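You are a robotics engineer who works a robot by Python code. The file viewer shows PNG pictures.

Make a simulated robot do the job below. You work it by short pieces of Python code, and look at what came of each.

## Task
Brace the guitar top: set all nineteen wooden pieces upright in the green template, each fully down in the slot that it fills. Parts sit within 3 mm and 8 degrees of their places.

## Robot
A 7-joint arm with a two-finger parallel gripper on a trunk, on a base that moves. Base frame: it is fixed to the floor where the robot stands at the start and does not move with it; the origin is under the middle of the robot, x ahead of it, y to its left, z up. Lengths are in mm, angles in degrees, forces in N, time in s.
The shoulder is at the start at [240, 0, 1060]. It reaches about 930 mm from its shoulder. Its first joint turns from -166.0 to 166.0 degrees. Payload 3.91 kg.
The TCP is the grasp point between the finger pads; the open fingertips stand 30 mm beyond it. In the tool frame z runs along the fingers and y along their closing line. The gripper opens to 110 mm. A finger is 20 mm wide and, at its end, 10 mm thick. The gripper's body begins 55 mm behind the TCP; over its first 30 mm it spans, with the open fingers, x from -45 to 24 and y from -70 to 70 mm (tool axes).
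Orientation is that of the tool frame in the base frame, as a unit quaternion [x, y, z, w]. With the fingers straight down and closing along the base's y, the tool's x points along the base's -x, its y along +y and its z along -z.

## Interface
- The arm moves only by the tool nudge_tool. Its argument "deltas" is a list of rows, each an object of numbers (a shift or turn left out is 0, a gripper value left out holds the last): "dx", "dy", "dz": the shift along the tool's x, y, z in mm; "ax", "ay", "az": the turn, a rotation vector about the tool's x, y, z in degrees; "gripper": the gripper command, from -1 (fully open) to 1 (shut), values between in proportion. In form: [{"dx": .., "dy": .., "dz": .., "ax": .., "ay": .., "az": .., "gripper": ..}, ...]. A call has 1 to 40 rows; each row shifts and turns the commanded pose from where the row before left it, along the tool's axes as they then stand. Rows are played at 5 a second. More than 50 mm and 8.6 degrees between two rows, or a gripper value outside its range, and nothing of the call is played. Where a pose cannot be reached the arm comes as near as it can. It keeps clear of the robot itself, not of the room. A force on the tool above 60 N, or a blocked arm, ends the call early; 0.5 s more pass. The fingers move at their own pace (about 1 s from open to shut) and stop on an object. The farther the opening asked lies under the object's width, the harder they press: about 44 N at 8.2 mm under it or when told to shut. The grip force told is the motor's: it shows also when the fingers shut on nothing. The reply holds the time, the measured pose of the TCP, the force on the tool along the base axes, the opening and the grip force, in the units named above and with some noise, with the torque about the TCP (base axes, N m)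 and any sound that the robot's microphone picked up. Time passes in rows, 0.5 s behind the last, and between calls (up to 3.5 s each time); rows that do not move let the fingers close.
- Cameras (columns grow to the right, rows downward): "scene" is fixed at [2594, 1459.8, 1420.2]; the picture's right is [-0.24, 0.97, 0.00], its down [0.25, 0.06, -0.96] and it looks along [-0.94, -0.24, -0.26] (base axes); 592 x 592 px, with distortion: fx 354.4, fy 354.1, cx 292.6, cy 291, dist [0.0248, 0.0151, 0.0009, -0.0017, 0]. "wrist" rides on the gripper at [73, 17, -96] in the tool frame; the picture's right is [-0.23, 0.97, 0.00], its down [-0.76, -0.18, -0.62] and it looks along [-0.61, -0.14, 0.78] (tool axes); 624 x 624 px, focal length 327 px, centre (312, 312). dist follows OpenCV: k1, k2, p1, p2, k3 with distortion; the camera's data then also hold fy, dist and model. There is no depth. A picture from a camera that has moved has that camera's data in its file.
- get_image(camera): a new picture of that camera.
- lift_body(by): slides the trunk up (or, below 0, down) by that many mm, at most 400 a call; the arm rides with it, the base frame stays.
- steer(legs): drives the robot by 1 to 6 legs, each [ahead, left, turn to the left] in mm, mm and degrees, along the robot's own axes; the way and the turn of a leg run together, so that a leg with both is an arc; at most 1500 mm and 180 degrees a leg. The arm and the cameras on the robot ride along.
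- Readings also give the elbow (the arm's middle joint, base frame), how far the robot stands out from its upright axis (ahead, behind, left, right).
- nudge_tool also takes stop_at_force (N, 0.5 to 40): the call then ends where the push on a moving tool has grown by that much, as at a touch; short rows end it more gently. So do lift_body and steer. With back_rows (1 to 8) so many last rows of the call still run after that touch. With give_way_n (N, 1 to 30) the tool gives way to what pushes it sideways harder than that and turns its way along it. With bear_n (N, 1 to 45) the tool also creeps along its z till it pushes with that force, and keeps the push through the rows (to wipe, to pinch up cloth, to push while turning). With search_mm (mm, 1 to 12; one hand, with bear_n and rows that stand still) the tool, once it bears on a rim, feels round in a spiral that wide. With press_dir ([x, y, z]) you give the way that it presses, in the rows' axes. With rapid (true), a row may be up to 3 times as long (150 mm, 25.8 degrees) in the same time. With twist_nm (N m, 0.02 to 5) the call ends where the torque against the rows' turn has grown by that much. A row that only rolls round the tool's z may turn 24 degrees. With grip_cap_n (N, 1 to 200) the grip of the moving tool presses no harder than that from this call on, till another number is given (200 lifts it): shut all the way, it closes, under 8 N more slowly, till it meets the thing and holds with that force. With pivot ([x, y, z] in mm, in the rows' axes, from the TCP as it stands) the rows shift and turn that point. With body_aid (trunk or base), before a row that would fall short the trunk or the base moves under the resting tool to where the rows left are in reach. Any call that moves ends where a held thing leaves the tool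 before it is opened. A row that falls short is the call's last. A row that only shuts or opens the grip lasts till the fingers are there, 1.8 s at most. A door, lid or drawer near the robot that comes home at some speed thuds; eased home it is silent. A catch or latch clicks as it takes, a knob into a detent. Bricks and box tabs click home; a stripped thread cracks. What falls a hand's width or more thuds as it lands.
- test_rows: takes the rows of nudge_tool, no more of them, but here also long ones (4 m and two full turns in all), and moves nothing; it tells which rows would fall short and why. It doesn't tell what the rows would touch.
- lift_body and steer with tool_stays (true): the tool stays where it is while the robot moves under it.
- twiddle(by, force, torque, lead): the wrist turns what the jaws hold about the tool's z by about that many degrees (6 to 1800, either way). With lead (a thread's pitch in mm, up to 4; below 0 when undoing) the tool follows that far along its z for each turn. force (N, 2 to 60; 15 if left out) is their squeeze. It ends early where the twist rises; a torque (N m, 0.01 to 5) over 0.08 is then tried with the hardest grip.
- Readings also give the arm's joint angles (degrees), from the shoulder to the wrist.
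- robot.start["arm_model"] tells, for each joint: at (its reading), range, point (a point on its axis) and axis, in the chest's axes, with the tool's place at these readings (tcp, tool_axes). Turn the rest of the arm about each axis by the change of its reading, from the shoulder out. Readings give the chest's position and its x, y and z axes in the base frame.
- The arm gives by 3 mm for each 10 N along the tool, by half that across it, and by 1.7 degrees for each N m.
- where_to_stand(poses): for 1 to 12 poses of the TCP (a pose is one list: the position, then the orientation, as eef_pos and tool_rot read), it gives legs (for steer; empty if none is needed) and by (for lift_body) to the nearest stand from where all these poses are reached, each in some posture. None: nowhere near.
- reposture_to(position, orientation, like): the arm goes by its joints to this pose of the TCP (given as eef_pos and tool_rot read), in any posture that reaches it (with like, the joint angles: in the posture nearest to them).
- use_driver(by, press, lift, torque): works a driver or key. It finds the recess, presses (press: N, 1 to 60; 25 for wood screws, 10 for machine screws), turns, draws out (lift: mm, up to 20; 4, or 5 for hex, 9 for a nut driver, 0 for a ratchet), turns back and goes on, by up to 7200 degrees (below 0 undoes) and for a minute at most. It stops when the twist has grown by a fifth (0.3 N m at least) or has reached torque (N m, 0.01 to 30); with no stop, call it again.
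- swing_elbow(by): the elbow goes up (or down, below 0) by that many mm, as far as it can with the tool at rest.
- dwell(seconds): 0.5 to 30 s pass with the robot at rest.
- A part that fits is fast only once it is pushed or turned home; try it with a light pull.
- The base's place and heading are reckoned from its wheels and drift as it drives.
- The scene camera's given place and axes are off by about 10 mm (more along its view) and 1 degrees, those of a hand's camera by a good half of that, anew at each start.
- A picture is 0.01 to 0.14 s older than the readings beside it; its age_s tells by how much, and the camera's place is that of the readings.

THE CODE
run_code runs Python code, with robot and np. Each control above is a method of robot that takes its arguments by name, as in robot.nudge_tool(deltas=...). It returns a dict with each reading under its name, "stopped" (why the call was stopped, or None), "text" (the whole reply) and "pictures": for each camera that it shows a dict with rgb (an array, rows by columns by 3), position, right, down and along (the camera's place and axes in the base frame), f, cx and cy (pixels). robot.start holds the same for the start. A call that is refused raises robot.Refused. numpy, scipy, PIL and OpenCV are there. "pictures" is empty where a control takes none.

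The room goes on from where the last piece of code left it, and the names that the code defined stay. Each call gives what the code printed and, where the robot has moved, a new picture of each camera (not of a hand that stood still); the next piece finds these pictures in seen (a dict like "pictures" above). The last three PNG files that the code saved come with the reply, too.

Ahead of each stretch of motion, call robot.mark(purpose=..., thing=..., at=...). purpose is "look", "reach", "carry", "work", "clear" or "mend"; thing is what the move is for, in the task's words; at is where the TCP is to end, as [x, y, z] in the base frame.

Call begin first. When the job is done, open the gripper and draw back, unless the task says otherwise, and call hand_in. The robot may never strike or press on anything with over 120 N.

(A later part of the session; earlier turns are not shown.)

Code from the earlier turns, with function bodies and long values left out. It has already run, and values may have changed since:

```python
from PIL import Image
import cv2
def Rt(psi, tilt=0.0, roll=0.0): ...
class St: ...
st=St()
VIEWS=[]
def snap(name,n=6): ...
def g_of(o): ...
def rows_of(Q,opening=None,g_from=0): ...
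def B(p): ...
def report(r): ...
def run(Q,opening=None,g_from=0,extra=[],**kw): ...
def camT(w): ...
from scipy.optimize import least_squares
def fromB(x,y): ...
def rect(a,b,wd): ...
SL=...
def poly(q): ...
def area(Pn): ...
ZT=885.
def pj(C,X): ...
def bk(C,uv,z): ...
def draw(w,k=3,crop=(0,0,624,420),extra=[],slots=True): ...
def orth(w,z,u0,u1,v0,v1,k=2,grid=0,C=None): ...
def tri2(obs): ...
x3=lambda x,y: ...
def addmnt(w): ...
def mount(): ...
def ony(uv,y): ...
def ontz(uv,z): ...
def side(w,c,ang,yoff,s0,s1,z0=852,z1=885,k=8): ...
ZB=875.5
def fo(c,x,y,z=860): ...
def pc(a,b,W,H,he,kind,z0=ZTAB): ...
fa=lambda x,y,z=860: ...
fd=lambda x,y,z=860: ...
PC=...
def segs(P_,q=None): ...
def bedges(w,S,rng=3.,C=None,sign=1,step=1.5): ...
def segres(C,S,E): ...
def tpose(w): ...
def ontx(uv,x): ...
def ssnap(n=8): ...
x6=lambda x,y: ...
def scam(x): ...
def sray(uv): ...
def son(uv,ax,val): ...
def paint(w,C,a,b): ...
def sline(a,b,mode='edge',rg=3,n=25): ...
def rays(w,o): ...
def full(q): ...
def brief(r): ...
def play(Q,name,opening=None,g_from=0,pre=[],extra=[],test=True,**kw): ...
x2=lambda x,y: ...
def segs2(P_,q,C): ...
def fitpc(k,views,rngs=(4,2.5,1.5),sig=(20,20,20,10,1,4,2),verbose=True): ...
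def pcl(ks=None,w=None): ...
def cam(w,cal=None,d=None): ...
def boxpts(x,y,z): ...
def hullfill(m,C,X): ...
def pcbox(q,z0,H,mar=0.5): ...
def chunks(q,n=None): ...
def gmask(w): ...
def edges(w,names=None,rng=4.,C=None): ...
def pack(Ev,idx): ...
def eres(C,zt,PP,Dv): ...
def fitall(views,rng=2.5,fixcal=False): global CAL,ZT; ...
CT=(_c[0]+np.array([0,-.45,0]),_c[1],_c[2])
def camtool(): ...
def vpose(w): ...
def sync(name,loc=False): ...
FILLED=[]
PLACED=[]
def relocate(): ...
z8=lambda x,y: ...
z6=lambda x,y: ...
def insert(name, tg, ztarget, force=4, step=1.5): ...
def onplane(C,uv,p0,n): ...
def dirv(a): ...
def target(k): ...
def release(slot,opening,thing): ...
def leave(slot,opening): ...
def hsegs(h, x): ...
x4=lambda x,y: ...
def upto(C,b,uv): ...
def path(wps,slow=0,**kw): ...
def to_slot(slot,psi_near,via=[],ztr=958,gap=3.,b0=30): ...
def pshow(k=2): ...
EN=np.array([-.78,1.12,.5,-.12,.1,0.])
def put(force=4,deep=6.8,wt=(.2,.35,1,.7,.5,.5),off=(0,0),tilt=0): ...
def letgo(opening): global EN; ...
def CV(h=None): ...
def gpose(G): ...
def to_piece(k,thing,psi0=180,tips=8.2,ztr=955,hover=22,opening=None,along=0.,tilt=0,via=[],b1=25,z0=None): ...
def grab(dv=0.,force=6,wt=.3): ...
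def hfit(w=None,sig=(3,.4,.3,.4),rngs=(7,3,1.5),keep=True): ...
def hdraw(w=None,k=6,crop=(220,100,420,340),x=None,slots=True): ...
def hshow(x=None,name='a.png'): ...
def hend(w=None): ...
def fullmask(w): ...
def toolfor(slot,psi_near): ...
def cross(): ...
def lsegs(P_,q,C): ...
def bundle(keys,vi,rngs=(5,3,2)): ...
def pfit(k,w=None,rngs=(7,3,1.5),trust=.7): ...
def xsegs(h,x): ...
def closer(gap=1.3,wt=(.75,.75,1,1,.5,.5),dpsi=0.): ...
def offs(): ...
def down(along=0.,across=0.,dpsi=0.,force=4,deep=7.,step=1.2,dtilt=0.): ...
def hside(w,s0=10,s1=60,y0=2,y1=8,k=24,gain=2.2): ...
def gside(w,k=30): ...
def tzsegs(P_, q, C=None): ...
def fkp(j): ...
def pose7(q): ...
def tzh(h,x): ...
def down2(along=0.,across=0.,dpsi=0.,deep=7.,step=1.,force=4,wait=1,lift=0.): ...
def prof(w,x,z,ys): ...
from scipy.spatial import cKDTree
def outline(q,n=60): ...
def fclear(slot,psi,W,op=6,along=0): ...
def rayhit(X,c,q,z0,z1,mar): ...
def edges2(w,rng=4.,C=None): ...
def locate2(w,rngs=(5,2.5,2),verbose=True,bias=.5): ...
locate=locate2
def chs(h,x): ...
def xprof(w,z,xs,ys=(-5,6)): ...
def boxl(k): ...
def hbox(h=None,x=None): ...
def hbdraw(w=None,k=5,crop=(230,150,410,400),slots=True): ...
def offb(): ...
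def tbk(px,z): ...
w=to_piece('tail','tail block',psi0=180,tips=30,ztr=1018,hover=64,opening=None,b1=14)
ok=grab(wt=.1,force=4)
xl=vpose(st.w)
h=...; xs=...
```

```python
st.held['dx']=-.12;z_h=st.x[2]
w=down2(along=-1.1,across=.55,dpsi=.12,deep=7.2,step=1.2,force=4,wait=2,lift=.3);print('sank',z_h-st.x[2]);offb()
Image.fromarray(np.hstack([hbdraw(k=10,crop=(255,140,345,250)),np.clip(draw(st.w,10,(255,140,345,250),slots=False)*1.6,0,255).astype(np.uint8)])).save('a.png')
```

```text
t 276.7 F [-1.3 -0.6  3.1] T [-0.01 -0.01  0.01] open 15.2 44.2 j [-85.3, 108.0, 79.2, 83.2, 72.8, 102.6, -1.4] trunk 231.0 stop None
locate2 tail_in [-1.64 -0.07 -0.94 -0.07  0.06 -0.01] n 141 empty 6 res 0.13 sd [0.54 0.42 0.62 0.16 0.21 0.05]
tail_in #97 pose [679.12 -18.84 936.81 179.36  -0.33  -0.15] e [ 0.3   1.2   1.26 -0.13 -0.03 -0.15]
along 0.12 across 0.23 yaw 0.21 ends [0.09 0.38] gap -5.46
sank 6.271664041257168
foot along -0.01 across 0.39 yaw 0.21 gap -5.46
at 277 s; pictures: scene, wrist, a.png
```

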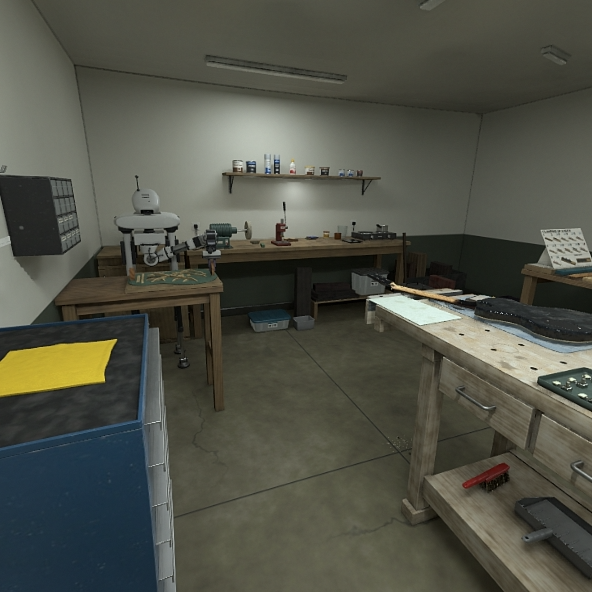

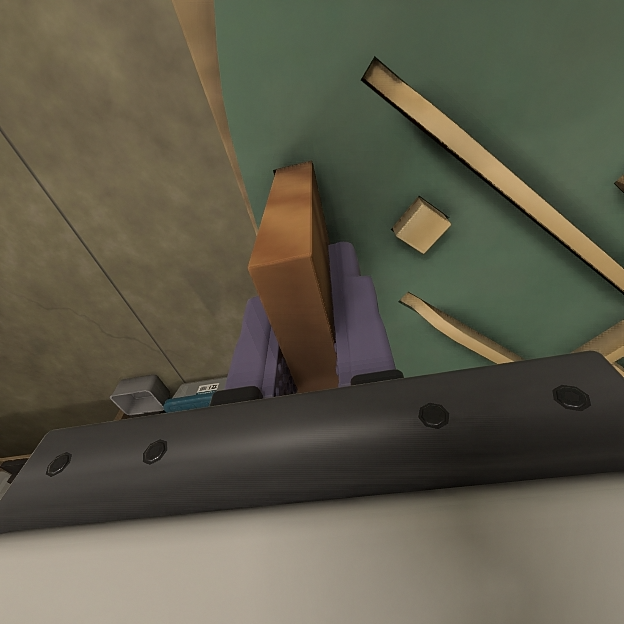

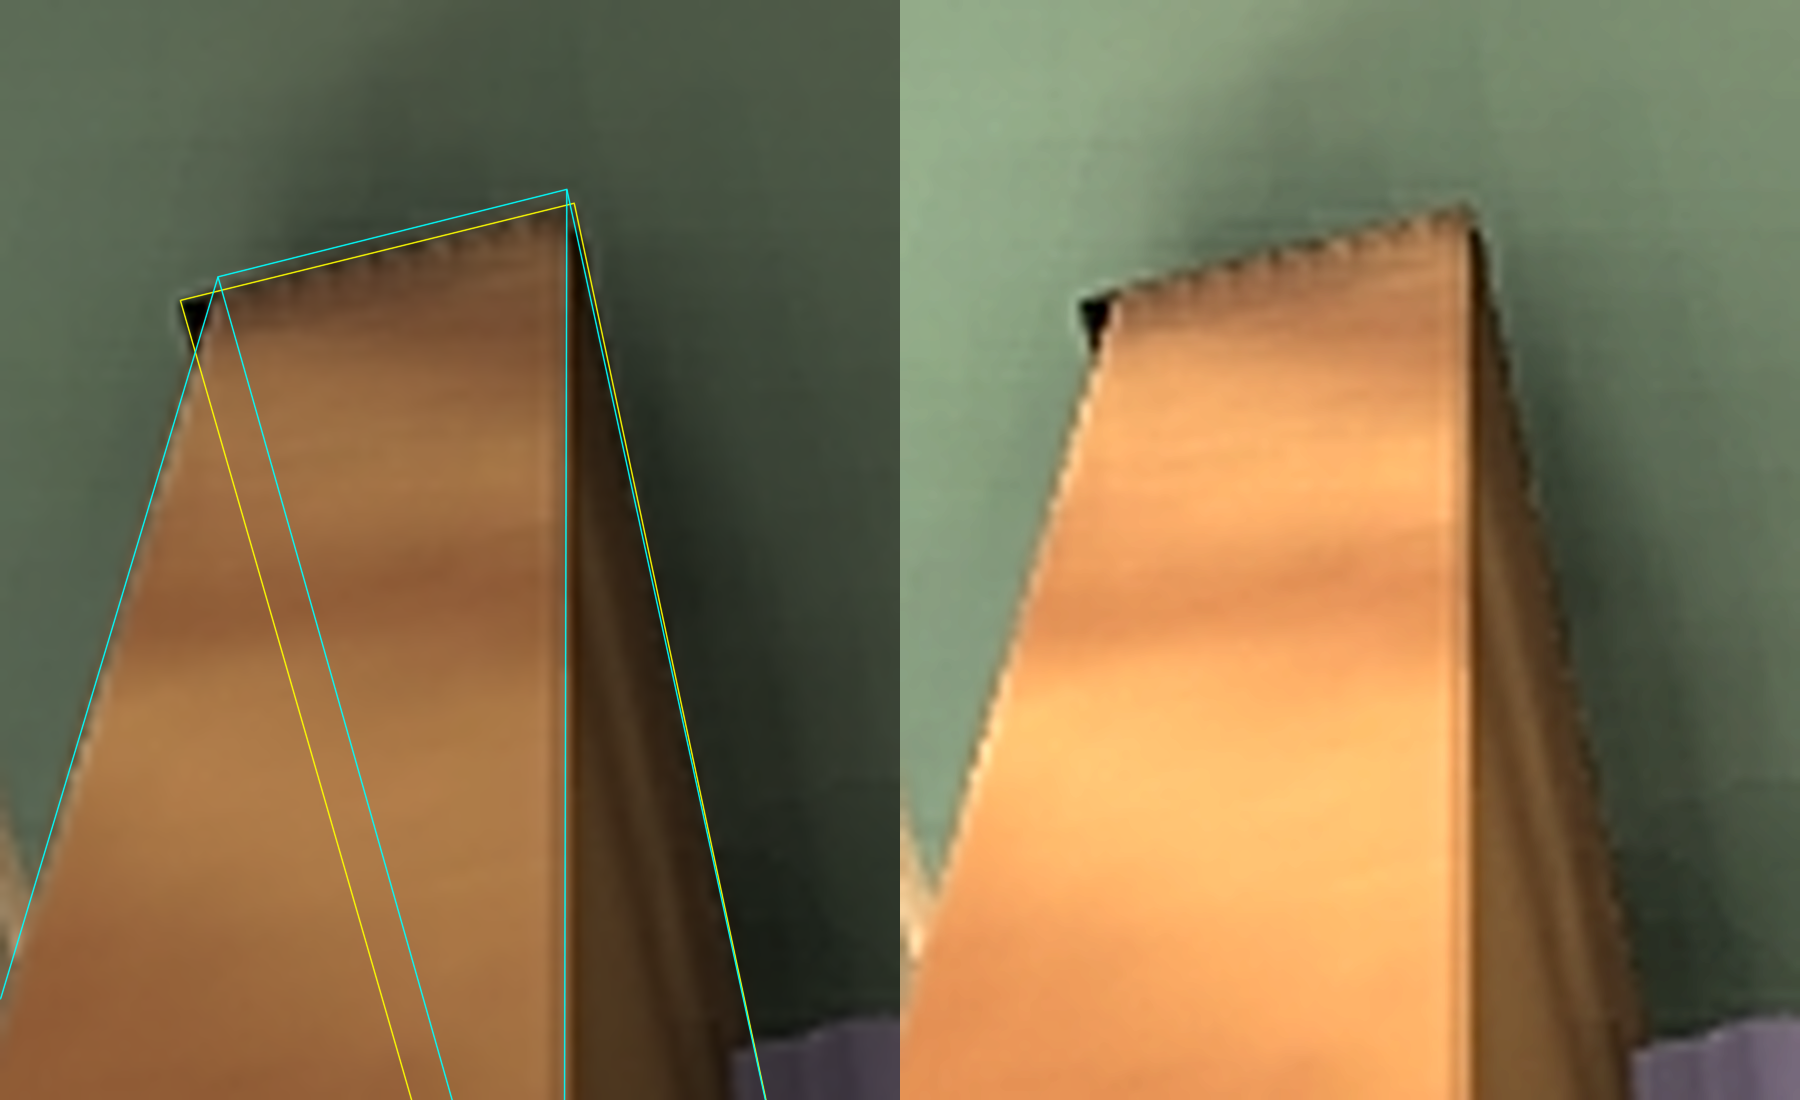

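```python
Pall=np.vstack([np.c_[outline(SL[k],2),np.full(48,ZT+3)] for k in SL]+[np.c_[poly(SL[k]),np.full(4,ZT+80)] for k in('neck','tail')])
mk=gmask({'r':{'opening':108}});best=[]
for psi in(165,180,193):
  for tilt in(0,10,20,30):
    for z in(1100,1140,1180,1220):
      for u in(580,620,660,700,740):
        for v in(-160,-200,-240,-280):
            R=Rt(psi,tilt).as_matrix();C=(np.array([u,v,z])+R@CT[0],R@CT[1],CT[2]);uv=pj(C,Pall);ok=(uv>4).all(1)&(uv<619).all(1)
            ok[ok]=mk[uv[ok,1].astype(int),uv[ok,0].astype(int)]==0;best.append((ok.mean().round(3),-z,-tilt,psi,u,v))
best.sort(reverse=True);print(best[:8]);print([b for b in best if b[1]==-1140][:4],[b for b in best if b[1]==-1100][:4])
```

```text
[(np.float64(0.989), -1220, -30, 165, 580, -160), (np.float64(0.986), -1220, -30, 165, 580, -200), (np.float64(0.979), -1220, 0, 180, 740, -200), (np.float64(0.978), -1220, 0, 193, 740, -280), (np.float64(0.978), -1220, -20, 180, 580, -280), (np.float64(0.975), -1220, 0, 180, 740, -240), (np.float64(0.973), -1220, -10, 180, 660, -280), (np.float64(0.973), -1220, -20, 180, 620, -200)]
[(np.float64(0.952), -1140, -20, 180, 620, -280), (np.float64(0.945), -1140, -30, 180, 580, -280), (np.float64(0.943), -1140, -30, 180, 580, -240), (np.float64(0.94), -1140, -30, 165, 580, -280)] [(np.float64(0.935), -1100, -30, 180, 580, -280), (np.float64(0.93), -1100, -30, 180, 580, -240), (np.float64(0.917), -1100, 0, 180, 740, -280), (np.float64(0.915), -1100, 0, 193, 740, -240)]
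at 277 s; pictures: none, as the robot has not moved
```

```python
del PC['tail'];letgo(50)
fin=(655,-265,1175,180,12,0);robot.mark(purpose='clear',thing='tail block',at=B(fin));x=np.r_[st.p,st.a]+EN
Q=path([(x[0],x[1],1050,*x[3:]),fin],blend=[40],acc=11)
w=play(Q,'final',opening=110,g_from=3);locate(w)
Image.fromarray(draw(w,3,(0,0,624,440),slots=False)).save('a.png');Image.fromarray(draw(w,3,(0,0,624,440))).save('b.png')
```

```text
t 277.7 F [-0.3  0.1  0.6] T [ 0.01  0.   -0.02] open 50.4 0.0 j [-85.3, 108.0, 79.2, 83.3, 72.8, 102.6, -1.4] trunk 231.0 stop None
  >> ['mean force: [-0.13, -0.47, 0.78]']
EN [-0.3   1.03  1.3  -0.22  0.1   0.  ]
Traceback (most recent call last):
  File "code128", line 4, in <module>
    w=play(Q,'final',opening=110,g_from=3);locate(w)
  File "code22", line 15, in play
    if 'every row is in reach' not in t: raise RuntimeError(t)
                                         ^^^^^^^^^^^^^^^^^^^^^
RuntimeError: would fall short: row 6, 7, 8, 9, 10, 11, 12, 13 (row 6: the arm would meet the robot's body; short by 38.0 mm and 2.0 degrees; the last pose is in reach with the trunk moved by 50.0 mm; with body_aid the robot looks for a place from which the rows are in reach)
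at 278 s; pictures: scene, wrist
```

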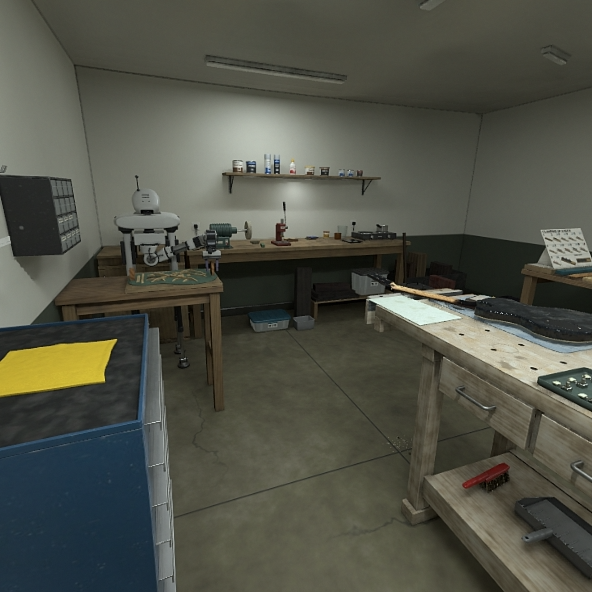

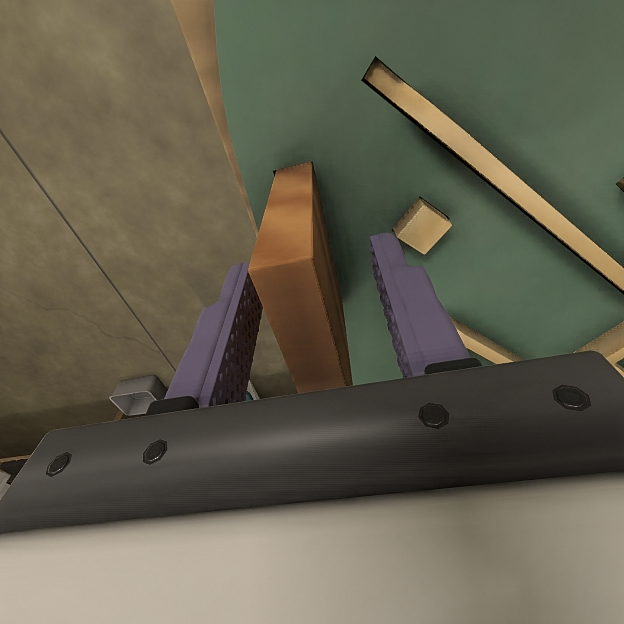

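```python
robot.mark(purpose='clear',thing='tail block',at=B(fin))
r=robot.lift_body(by=170);st.r=r;brief(r);st.p[2]+=170
Q=path([fin],acc=11)
w=play(Q,'final',opening=110,g_from=0);locate(w)
Image.fromarray(draw(w,3,(0,0,624,440),slots=False)).save('a.png');Image.fromarray(draw(w,3,(0,0,624,440))).save('b.png')
```

```text
t 280.4 F [-0.4  0.2 -0.2] T [ 0.02  0.03 -0.06] open 50.4 0.1 j [-85.3, 107.9, 79.2, 83.3, 72.9, 102.6, -1.5] trunk 61.0 stop None
t 282.9 F [-0.2 -0.4  0.5] T [-0.01  0.04  0.02] open 109.9 0.2 j [-82.3, 112.1, 60.0, 113.6, 64.4, 97.0, -40.6] trunk 61.0 stop None
final #98 pose [ 654.57 -265.41 1174.95  179.68   11.76   -0.07] e [-0.74  0.62  1.25 -0.54 -0.14 -0.07]
locate2 final [ 2.67 -1.79  1.4   0.26  0.4   0.08] n 869 empty 0 res 0.34 sd [1.87 0.99 0.39 0.14 0.26 0.04]
at 283 s; pictures: scene, wrist, a.png, b.png
```

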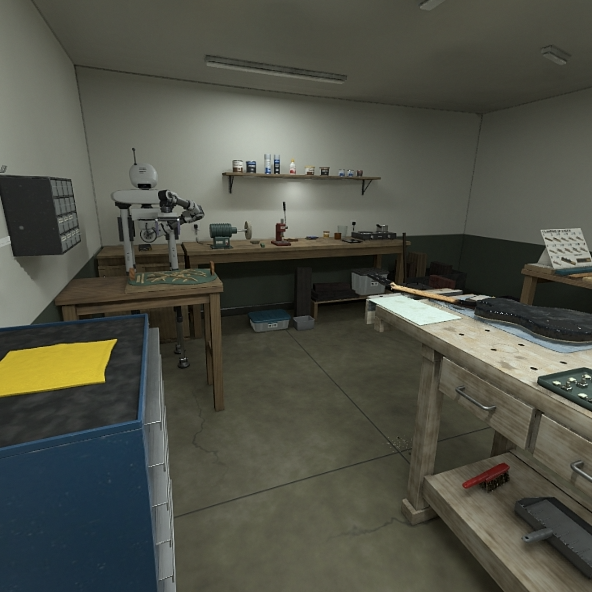

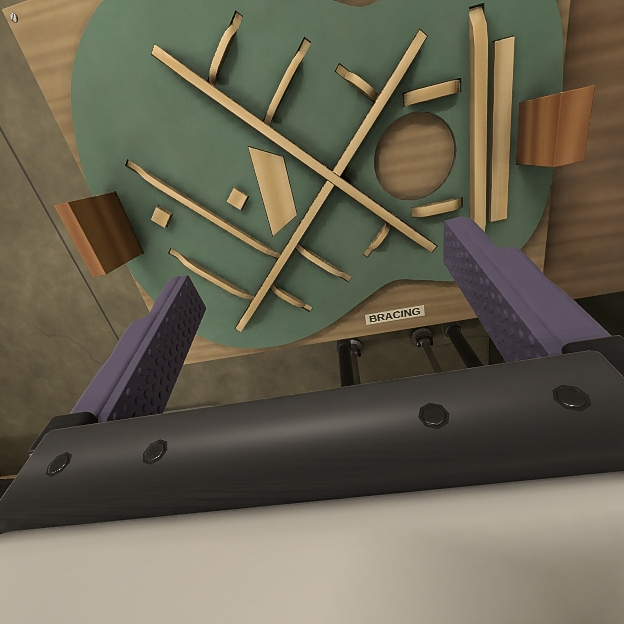

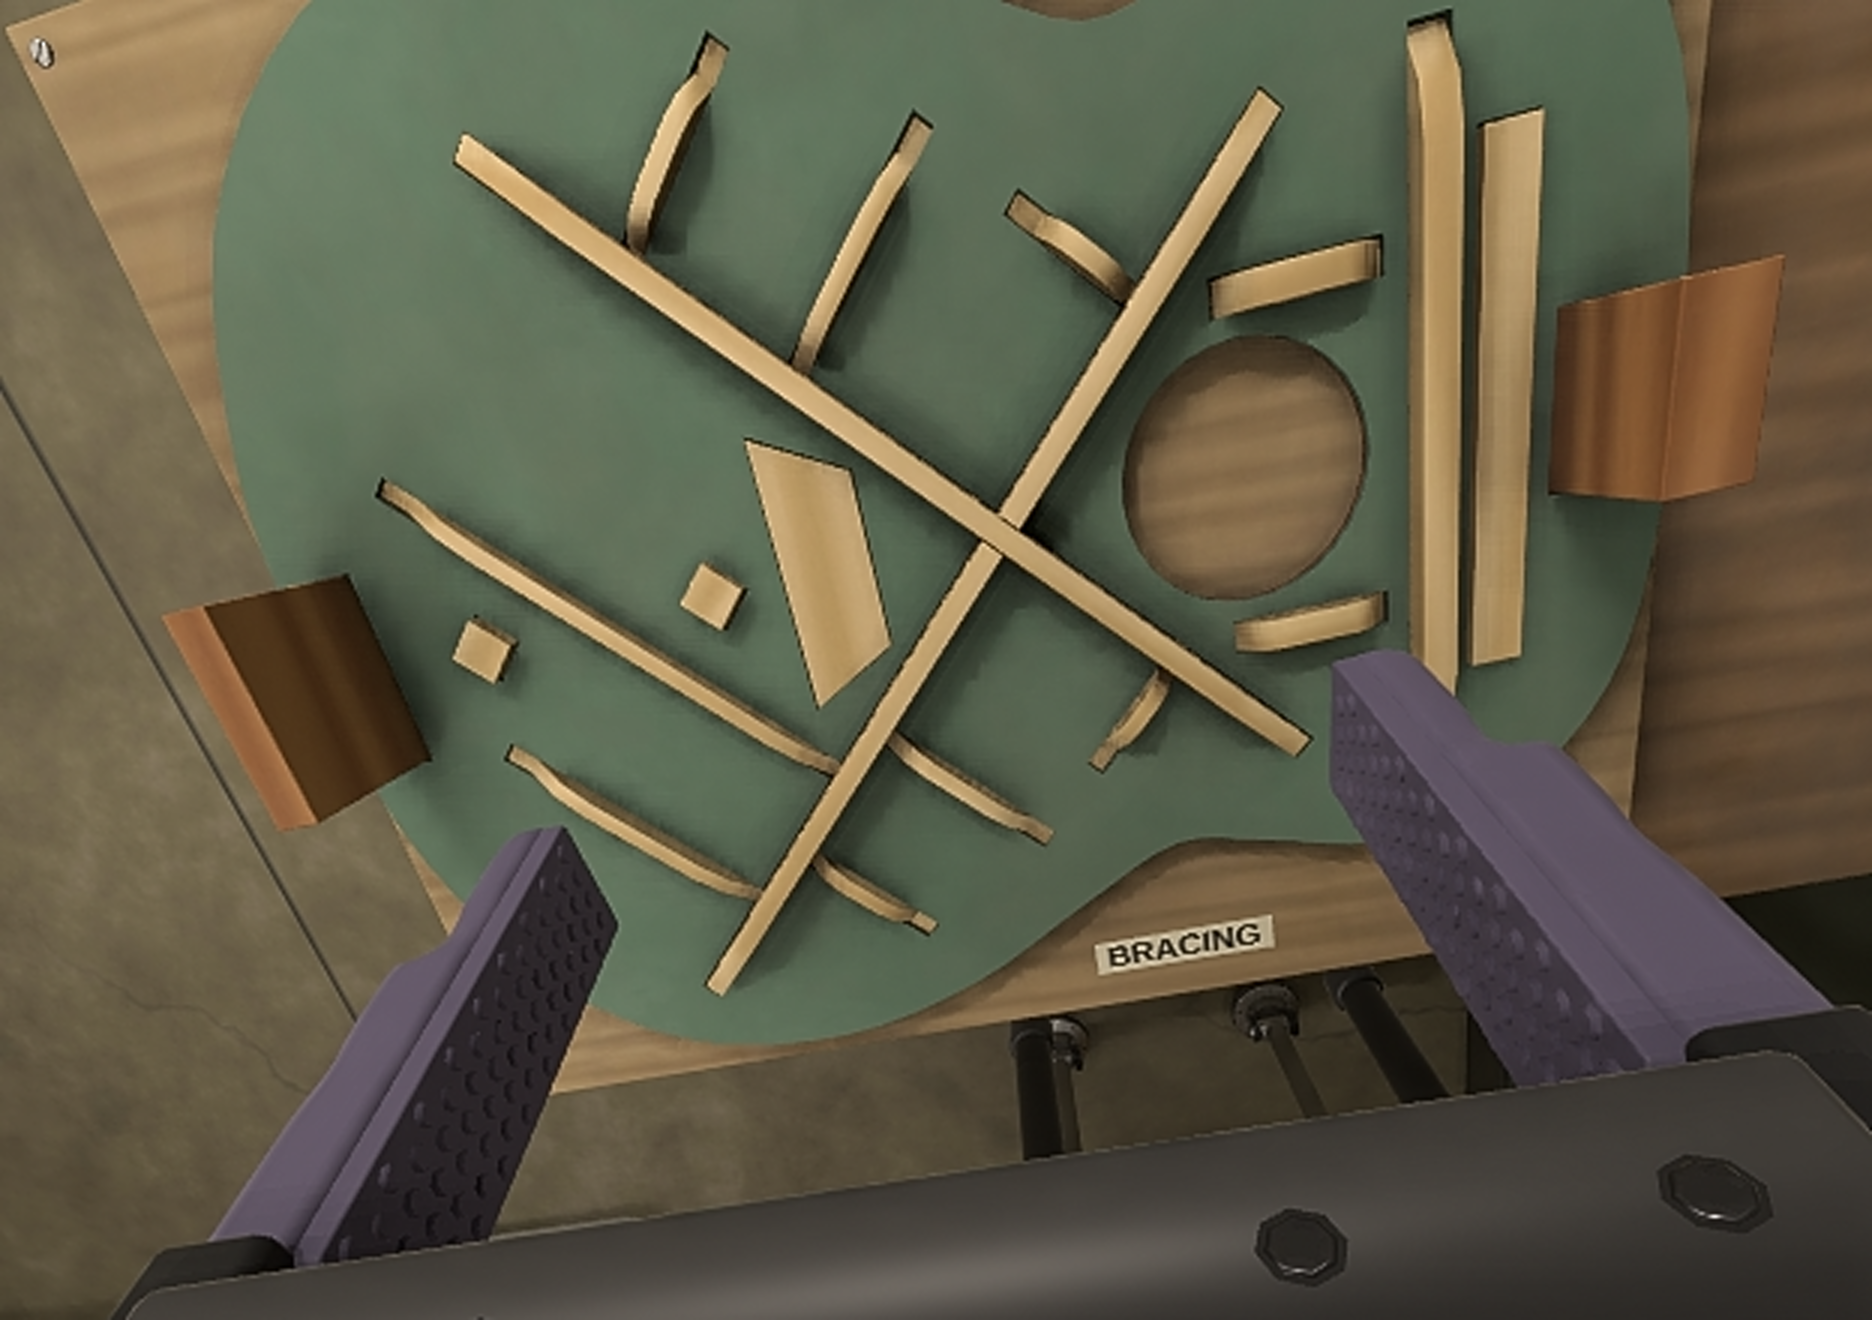

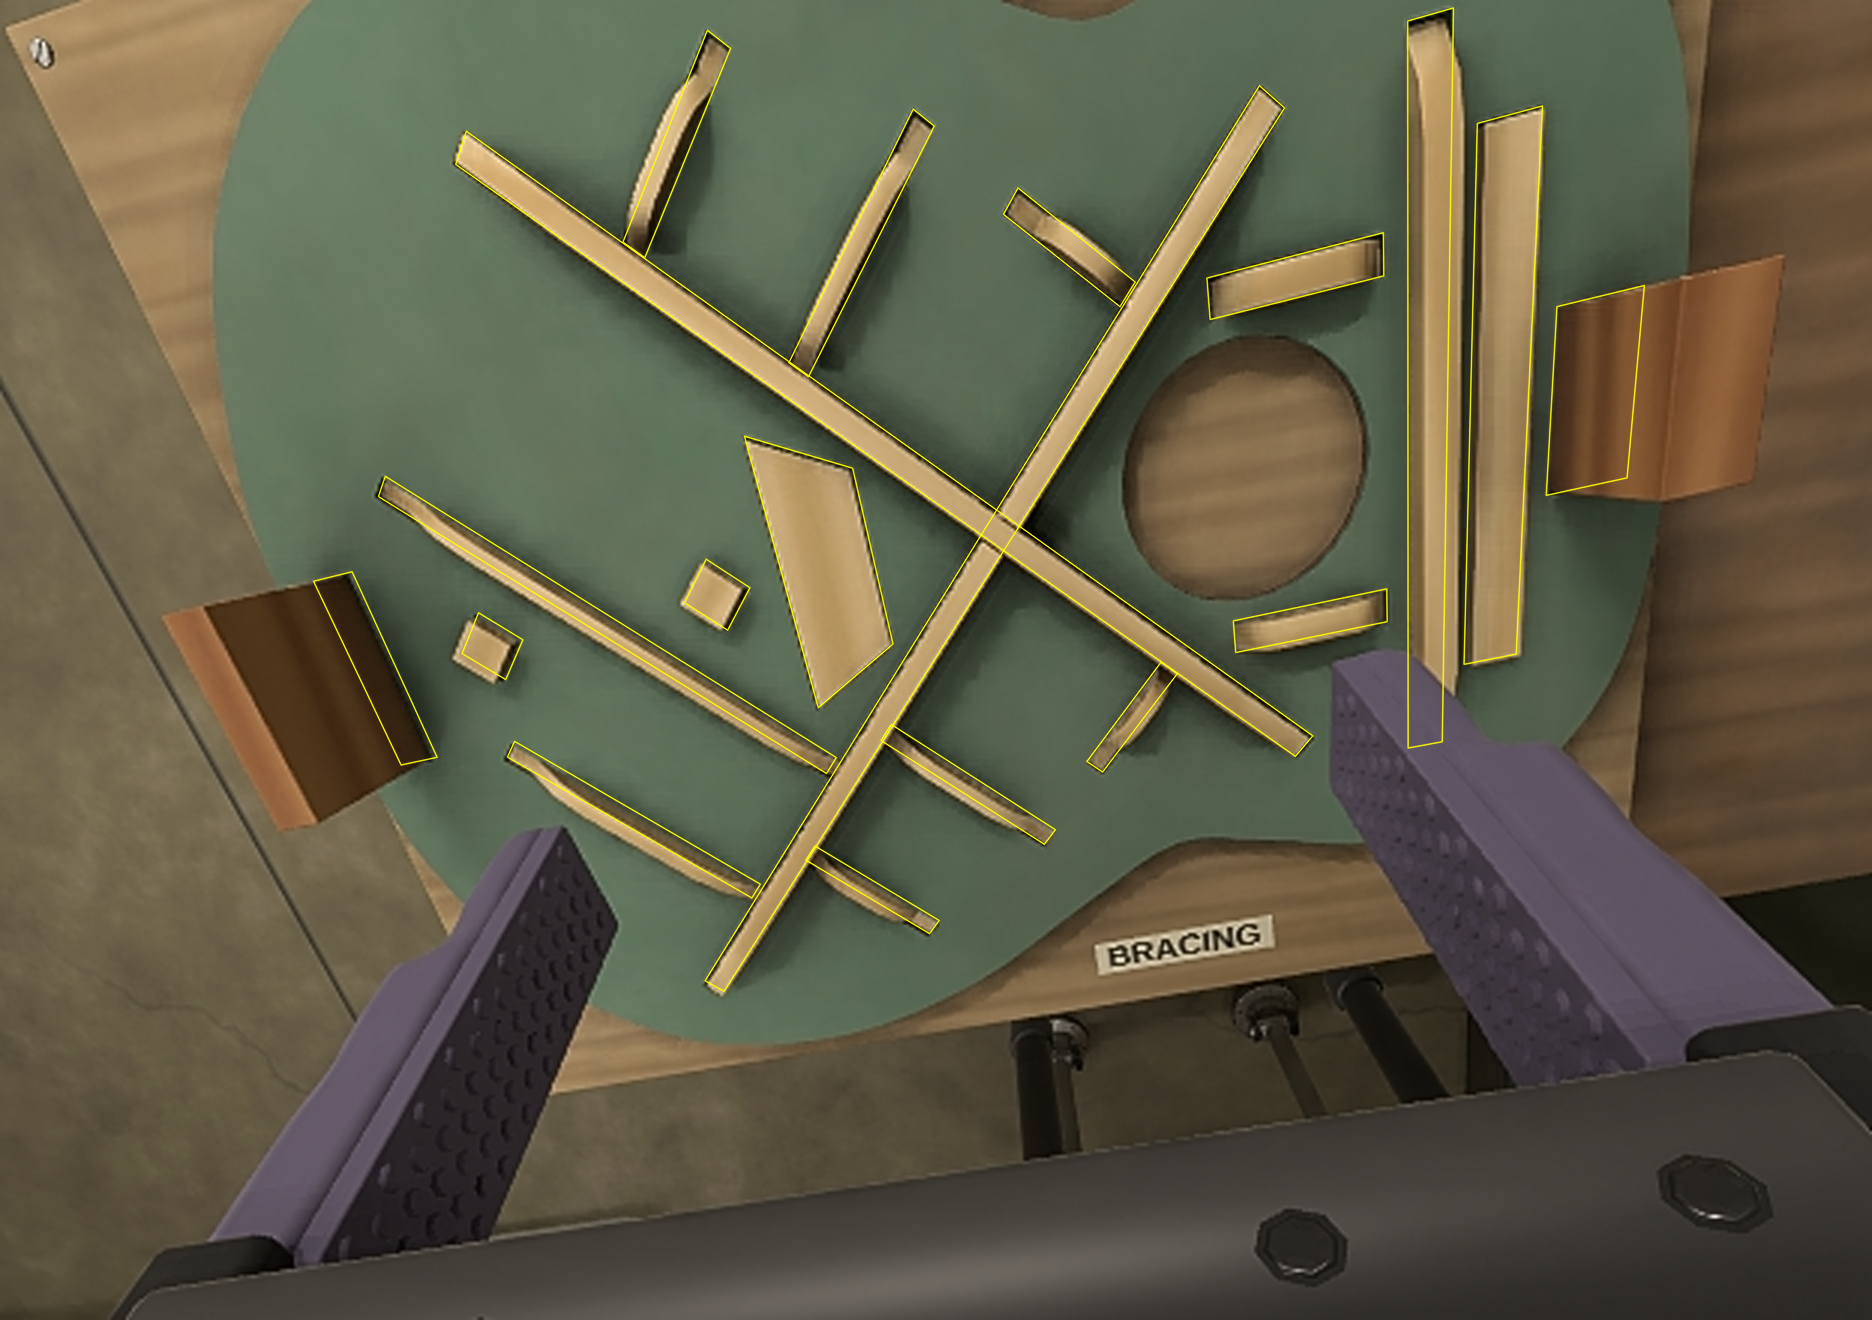

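```python
w=snap('final2',n=16);w['d']=VIEWS[-2]['d'].copy();w['cmd']=np.r_[st.p,st.a];w['filled']=list(FILLED);w['placed']=list(PLACED);w['held']=None;locate(w)
tiles=[]
def endtile(w,k,sg,half=14,kk=12):
    q=SL[k];e=dirv(q[2]);P0=np.r_[q[:2]+sg*e*(q[3]/2-4),ZT];uv=pj(cam(w),P0);x0,y0=int(uv[0])-half,int(uv[1])-half
    x0=int(np.clip(x0,0,624-2*half));y0=int(np.clip(y0,0,624-2*half))
    im=draw(w,kk,(x0,y0,x0+2*half,y0+2*half),slots=False);n=dirv(q[2]+90);W2=q[4]/2-.7
    for z,col in((ZT-.5,(0,255,255)),(ZT+4.5,(255,0,255))):
        for s2 in(1,-1):
            p=((pj(cam(w),np.r_[q[:2]+sg*e*(q[3]/2-.7)+s2*n*W2,z])-[x0,y0]+.5)*kk).astype(int);cv2.circle(im,tuple(int(a) for a in p),3,col,-1)
    cv2.putText(im,k+('+' if sg>0 else '-'),(5,20),0,.7,(255,255,0),2);return im
L_=[('X1',1),('X1',-1),('X2',1),('X2',-1),('f1',1),('f2',1),('f3',1),('f4',1),('t1',1),('t2',1),('s1',1),('s2',1),('trans',1),('h1',1),('h2',1)]
T_=[endtile(w,k,s_) for k,s_ in L_]
Image.fromarray(np.vstack([np.hstack(T_[i*5:i*5+5]) for i in range(3)])).save('a.png')
ex=[]
for k,L,W_,H in(('neck',57.8,25.9,70),('tail',75.7,15.8,83.5),('d1',17.75,17.75,12),('d2',17.75,17.75,12)):
    X=pcbox(np.r_[SL[k][:3],L,W_],ZT-5,H,0);ex+=[(X[[i,j]],(0,255,255)) for i in range(8) for j in range(i) if bin(i^j).count('1')==1 and X[i,2]>ZT and X[j,2]>ZT]
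Image.fromarray(np.hstack([draw(w,6,(45,170,265,290),extra=ex,slots=False),draw(w,6,(505,70,605,190),extra=ex,slots=False)])).save('b.png')
```

```text
locate2 final2 [ 3.04 -1.67  1.37  0.24  0.46  0.08] n 866 empty 0 res 0.33 sd [1.83 1.01 0.4  0.14 0.26 0.04]
at 283 s; pictures: a.png, b.png
```

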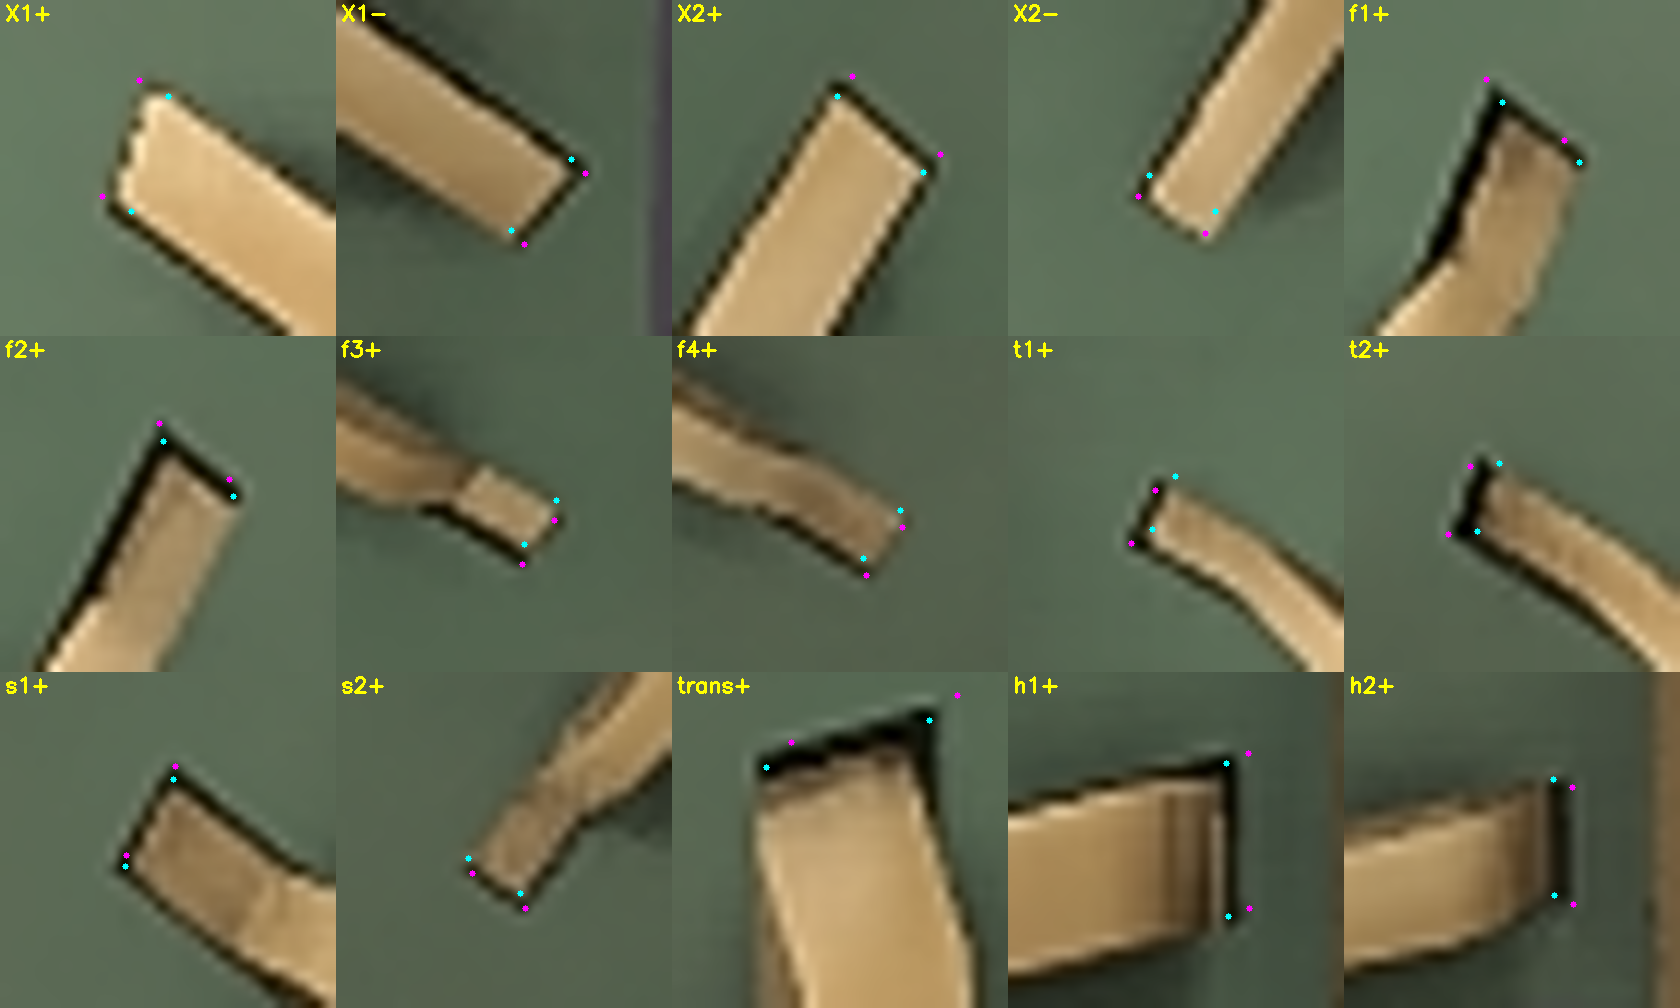

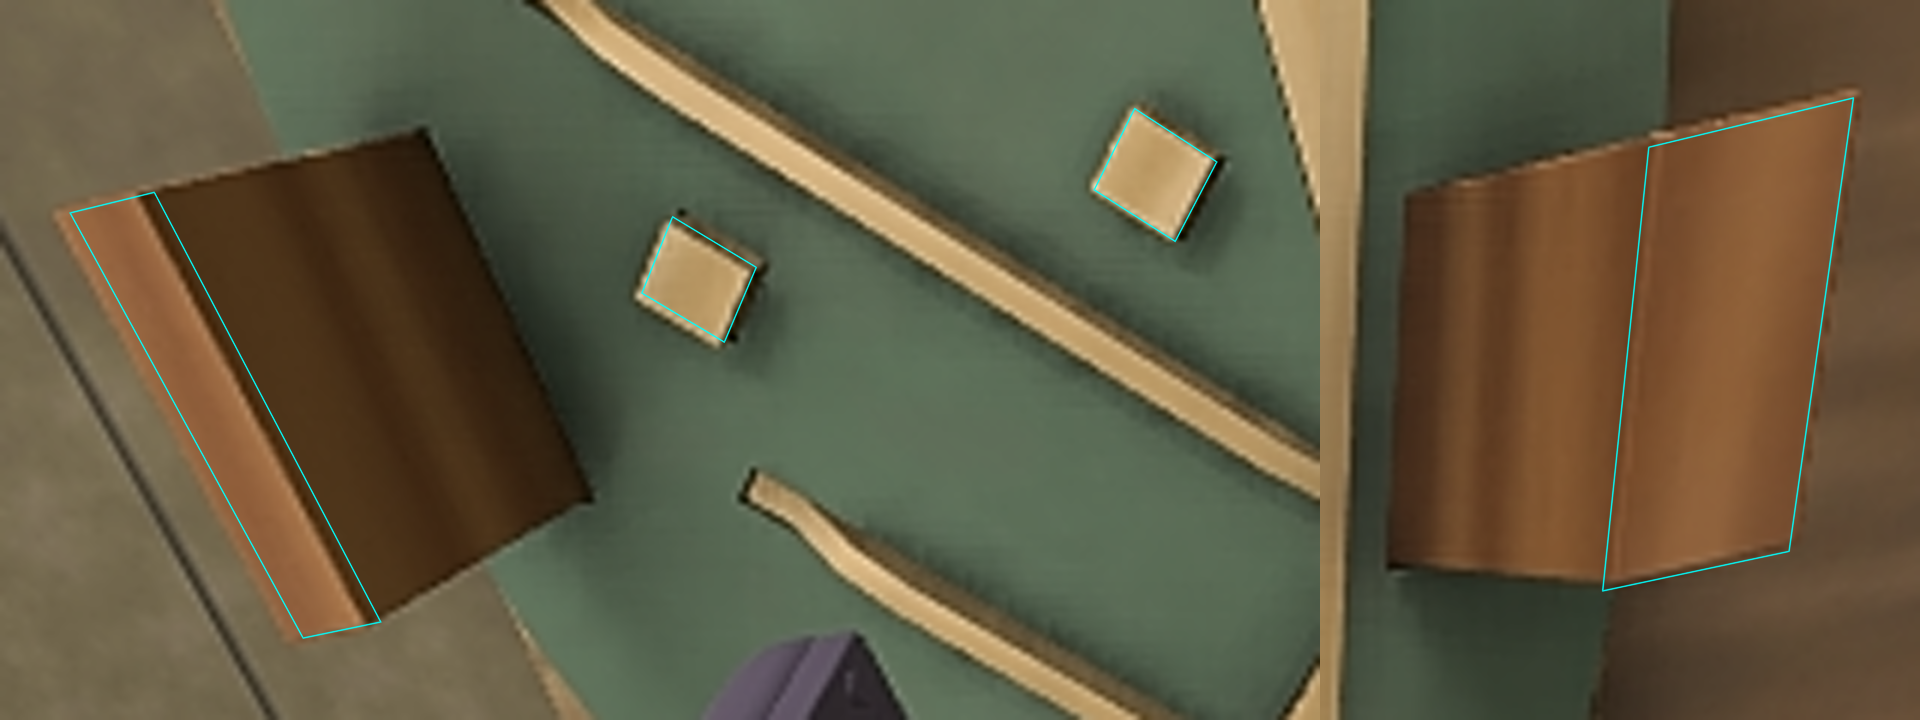

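```python
def greenmask(w):
    im=w['rgb'].astype(float);return (im[...,1]-im[...,0])/(im.sum(-1)+20)
# outline of the template and of the sound hole from the early, well calibrated views
def outl(w,z=ZT):
    from skimage import measure
    return measure.find_contours(greenmask(w),0.0)
def contour_pts(w):
    g=cv2.resize(greenmask(w),None,fx=4,fy=4,interpolation=cv2.INTER_CUBIC);cs,_=cv2.findContours((g>0.005).astype(np.uint8),cv2.RETR_LIST,cv2.CHAIN_APPROX_NONE)
    P_=np.vstack([c[:,0] for c in cs if len(c)>300]).astype(float);P_=(P_+.5)/4-.5;m=cv2.dilate(gmask(w),np.ones((9,9),np.uint8))
    P_=P_[(P_>4).all(1)&(P_<619).all(1)];return P_[m[P_[:,1].astype(int),P_[:,0].astype(int)]==0][::3]
slotpts=cKDTree(np.vstack([outline(SL[k],30) for k in SL]))
fig=np.full((1100,1200,3),255,np.uint8);cols=[(255,0,0),(0,160,0),(0,0,255),(200,120,0),(0,0,0)]
w0_=dict(w);w0_['d']=np.zeros(6)
for c_,w_ in zip(cols,[VIEWS[0],VIEWS[1],VIEWS[2],VIEWS[3],w0_]):
    X=bk(cam(w_),contour_pts(w_),ZT)[:,:2];X=X[(X[:,0]>440)&(X[:,0]<920)&(X[:,1]>-540)&(X[:,1]<20)]
    for p in X: fig[int((930-p[0])*2.2),int(np.clip((20-p[1])*2.1,0,1199))]=c_
Image.fromarray(fig).save('b.png')
T_=[endtile(w0_,k,s_) for k,s_ in L_]
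Image.fromarray(np.vstack([np.hstack(T_[i*5:i*5+5]) for i in range(3)])).save('a.png')
print([(i,v['name']) for i,v in enumerate(VIEWS) if v['name'][:1]=='X'])
```

```text
[(46, 'XA_hov'), (47, 'XA_grip'), (48, 'X2_hov'), (49, 'X2_hov2'), (50, 'X2_in'), (51, 'XB_hov'), (52, 'XB_grip'), (53, 'X1_hov'), (54, 'X1_hov2'), (55, 'X1_in'), (56, 'X1_in2')]
at 283 s; pictures: b.png, a.png
```

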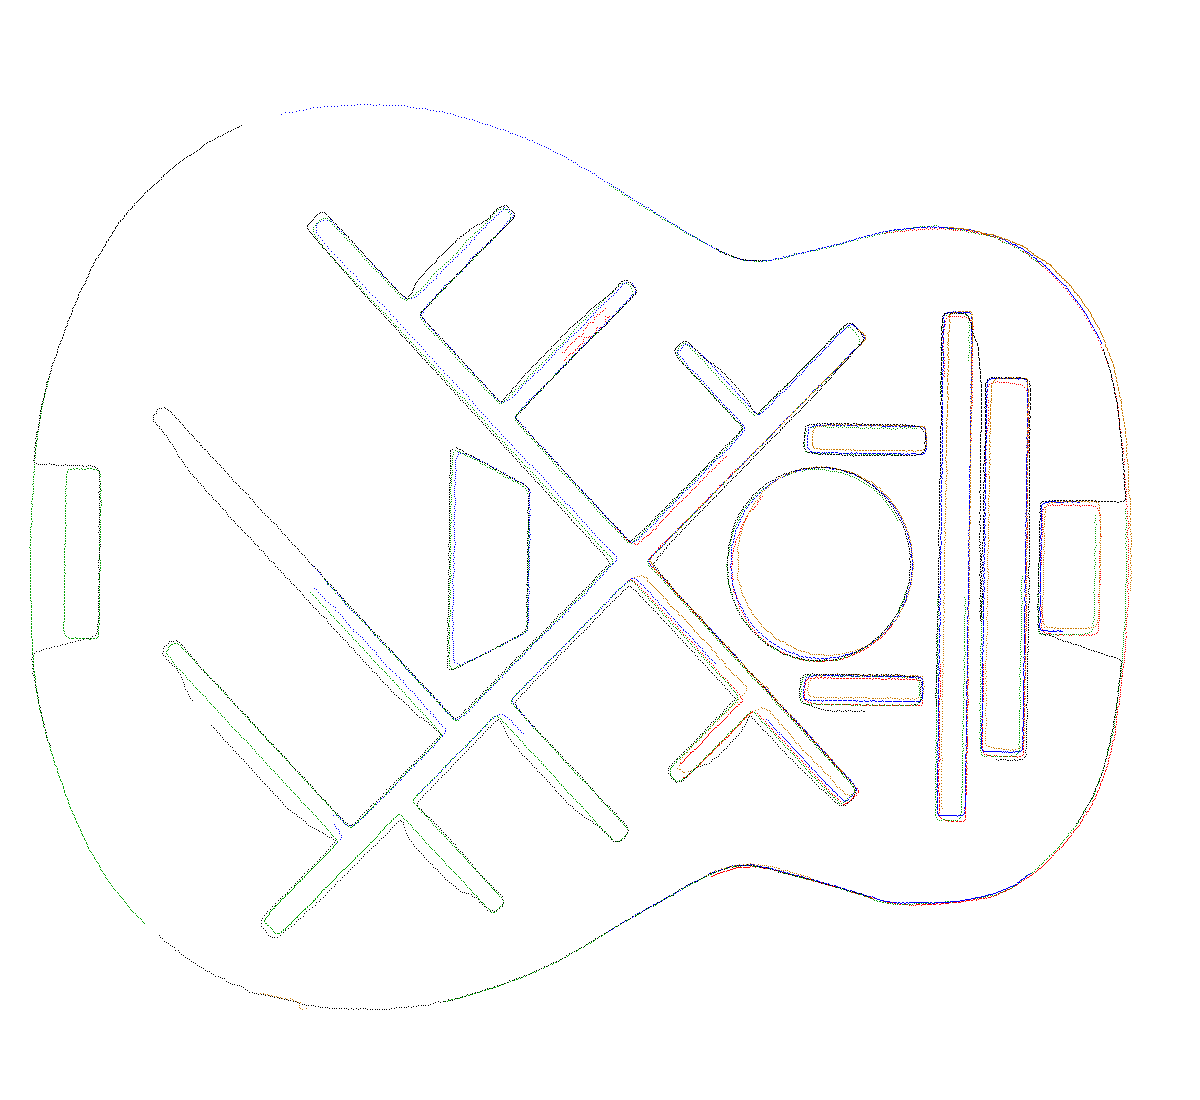

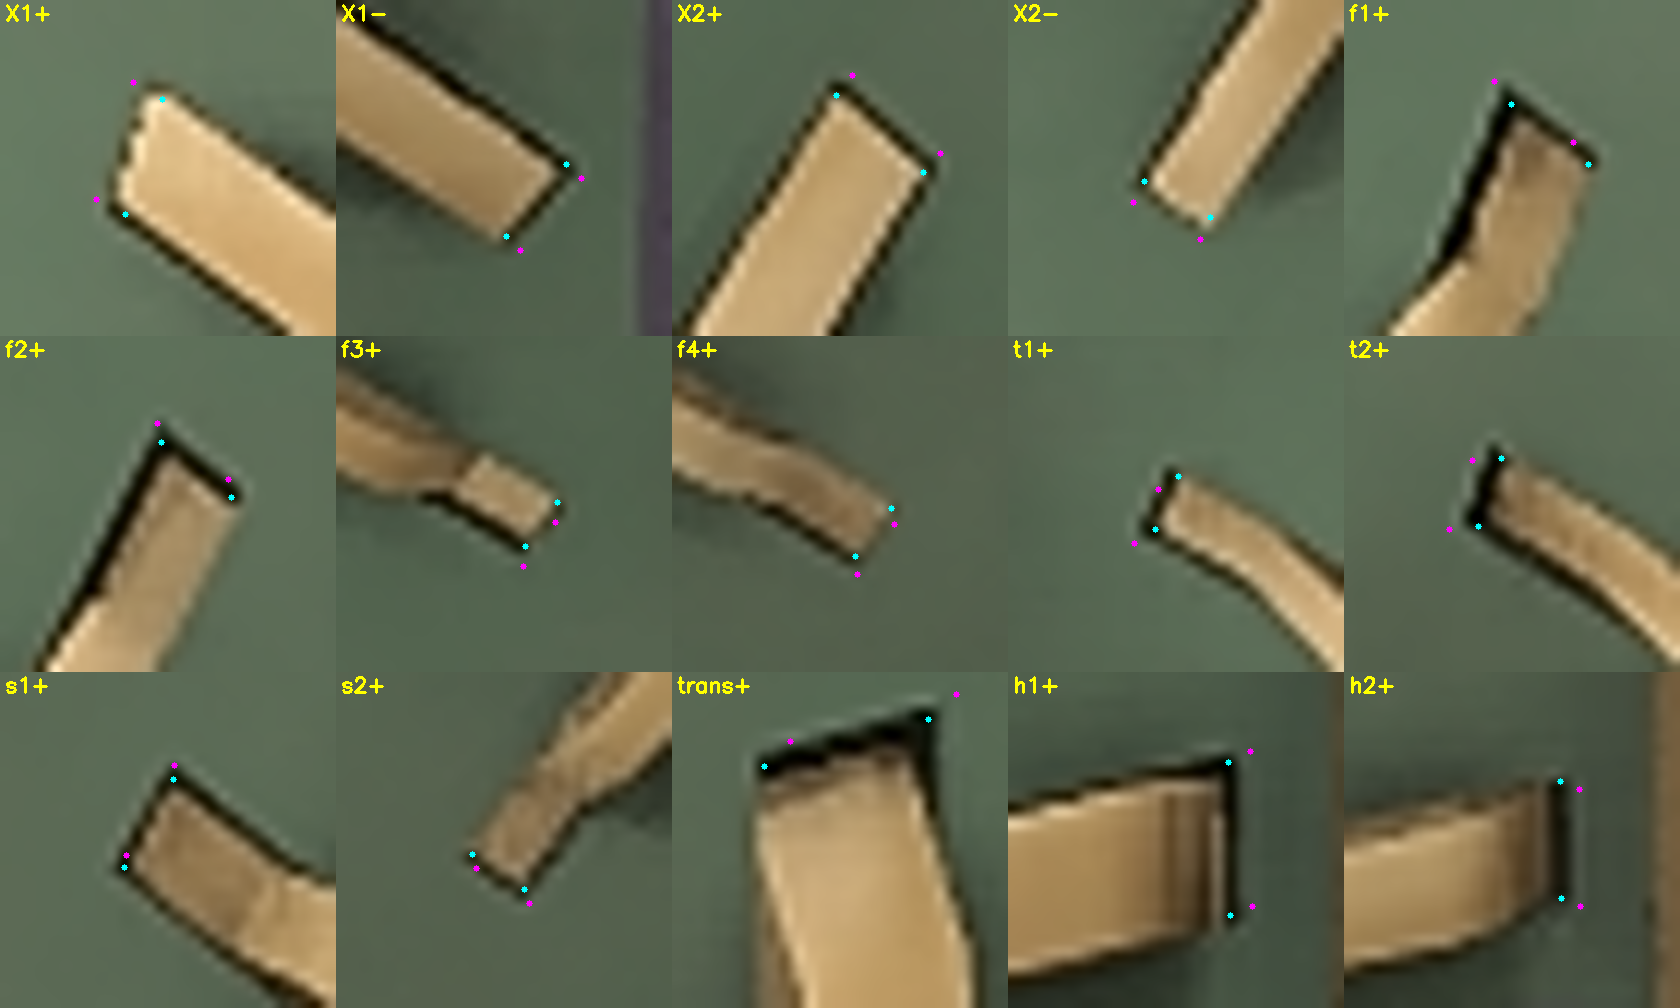

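```python
def longfit(k,W_,H,span,views):
    q=SL[k];e=np.r_[dirv(q[2]),0];n=np.r_[dirv(q[2]+90),0];xs=np.linspace(-span,span,9)
    def S(p):
        P=lambda x,sg:np.r_[q[:2],ZT-5+p[2]+p[3]*x/100]+e*x+n*(p[0]+p[1]*x/100+sg*W_/2)
        return np.array([(P(a,sg),P(b,sg),sg*n) for a,b in zip(xs[:-1],xs[1:]) for sg in(1,-1)])
    p=np.array([0,0,H,0.])
    for rg in(4,2,1.5):
        E=[bedges(v,S(p),rg) for v in views]
        p=least_squares(lambda p:np.concatenate([segres(cam(v),S(p),e_) for v,e_ in zip(views,E) if len(e_)]),p,loss='soft_l1',f_scale=.3).x
    print(k,'side %.2f skew %.2f top over slot floor %.2f (piece %.1f) slope %.2f mm/100mm'%(p[0],p[1],p[2],H,p[3]),[len(e_) for e_ in E])
V=[VIEWS[i] for i in(57,64,66,75,76,79,81,88,89,94)]
longfit('X1',8.9,17.5,90,V);longfit('X2',8.9,17.5,100,V);longfit('trans',12,16.3,60,[VIEWS[i] for i in(79,81,86,90,91,92)]+[w0_])
ex=[]
for k,L,W_,H in(('neck',57.8,25.9,70),('tail',75.7,15.8,83.5)):
    X=pcbox(np.r_[SL[k][:3],L,W_],ZT-5,H,0);ex+=[(X[[i,j]],(0,255,255)) for i in range(8) for j in range(i) if bin(i^j).count('1')==1 and X[i,2]>ZT and X[j,2]>ZT]
Image.fromarray(np.hstack([draw(w0_,6,(45,170,165,290),extra=ex,slots=False),draw(w0_,6,(505,70,605,190),extra=ex,slots=False)])).save('b.png')
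```

```text
X1 side 0.18 skew -0.38 top over slot floor 17.74 (piece 17.5) slope 0.29 mm/100mm [240, 240, 240, 114, 104, 0, 0, 93, 95, 171]
X2 side -0.36 skew 0.26 top over slot floor 17.65 (piece 17.5) slope -0.01 mm/100mm [142, 131, 120, 152, 153, 0, 0, 169, 171, 79]
trans side 0.09 skew 0.38 top over slot floor 17.12 (piece 16.3) slope -0.76 mm/100mm [160, 160, 55, 0, 0, 28, 160]
at 283 s; pictures: b.png
```

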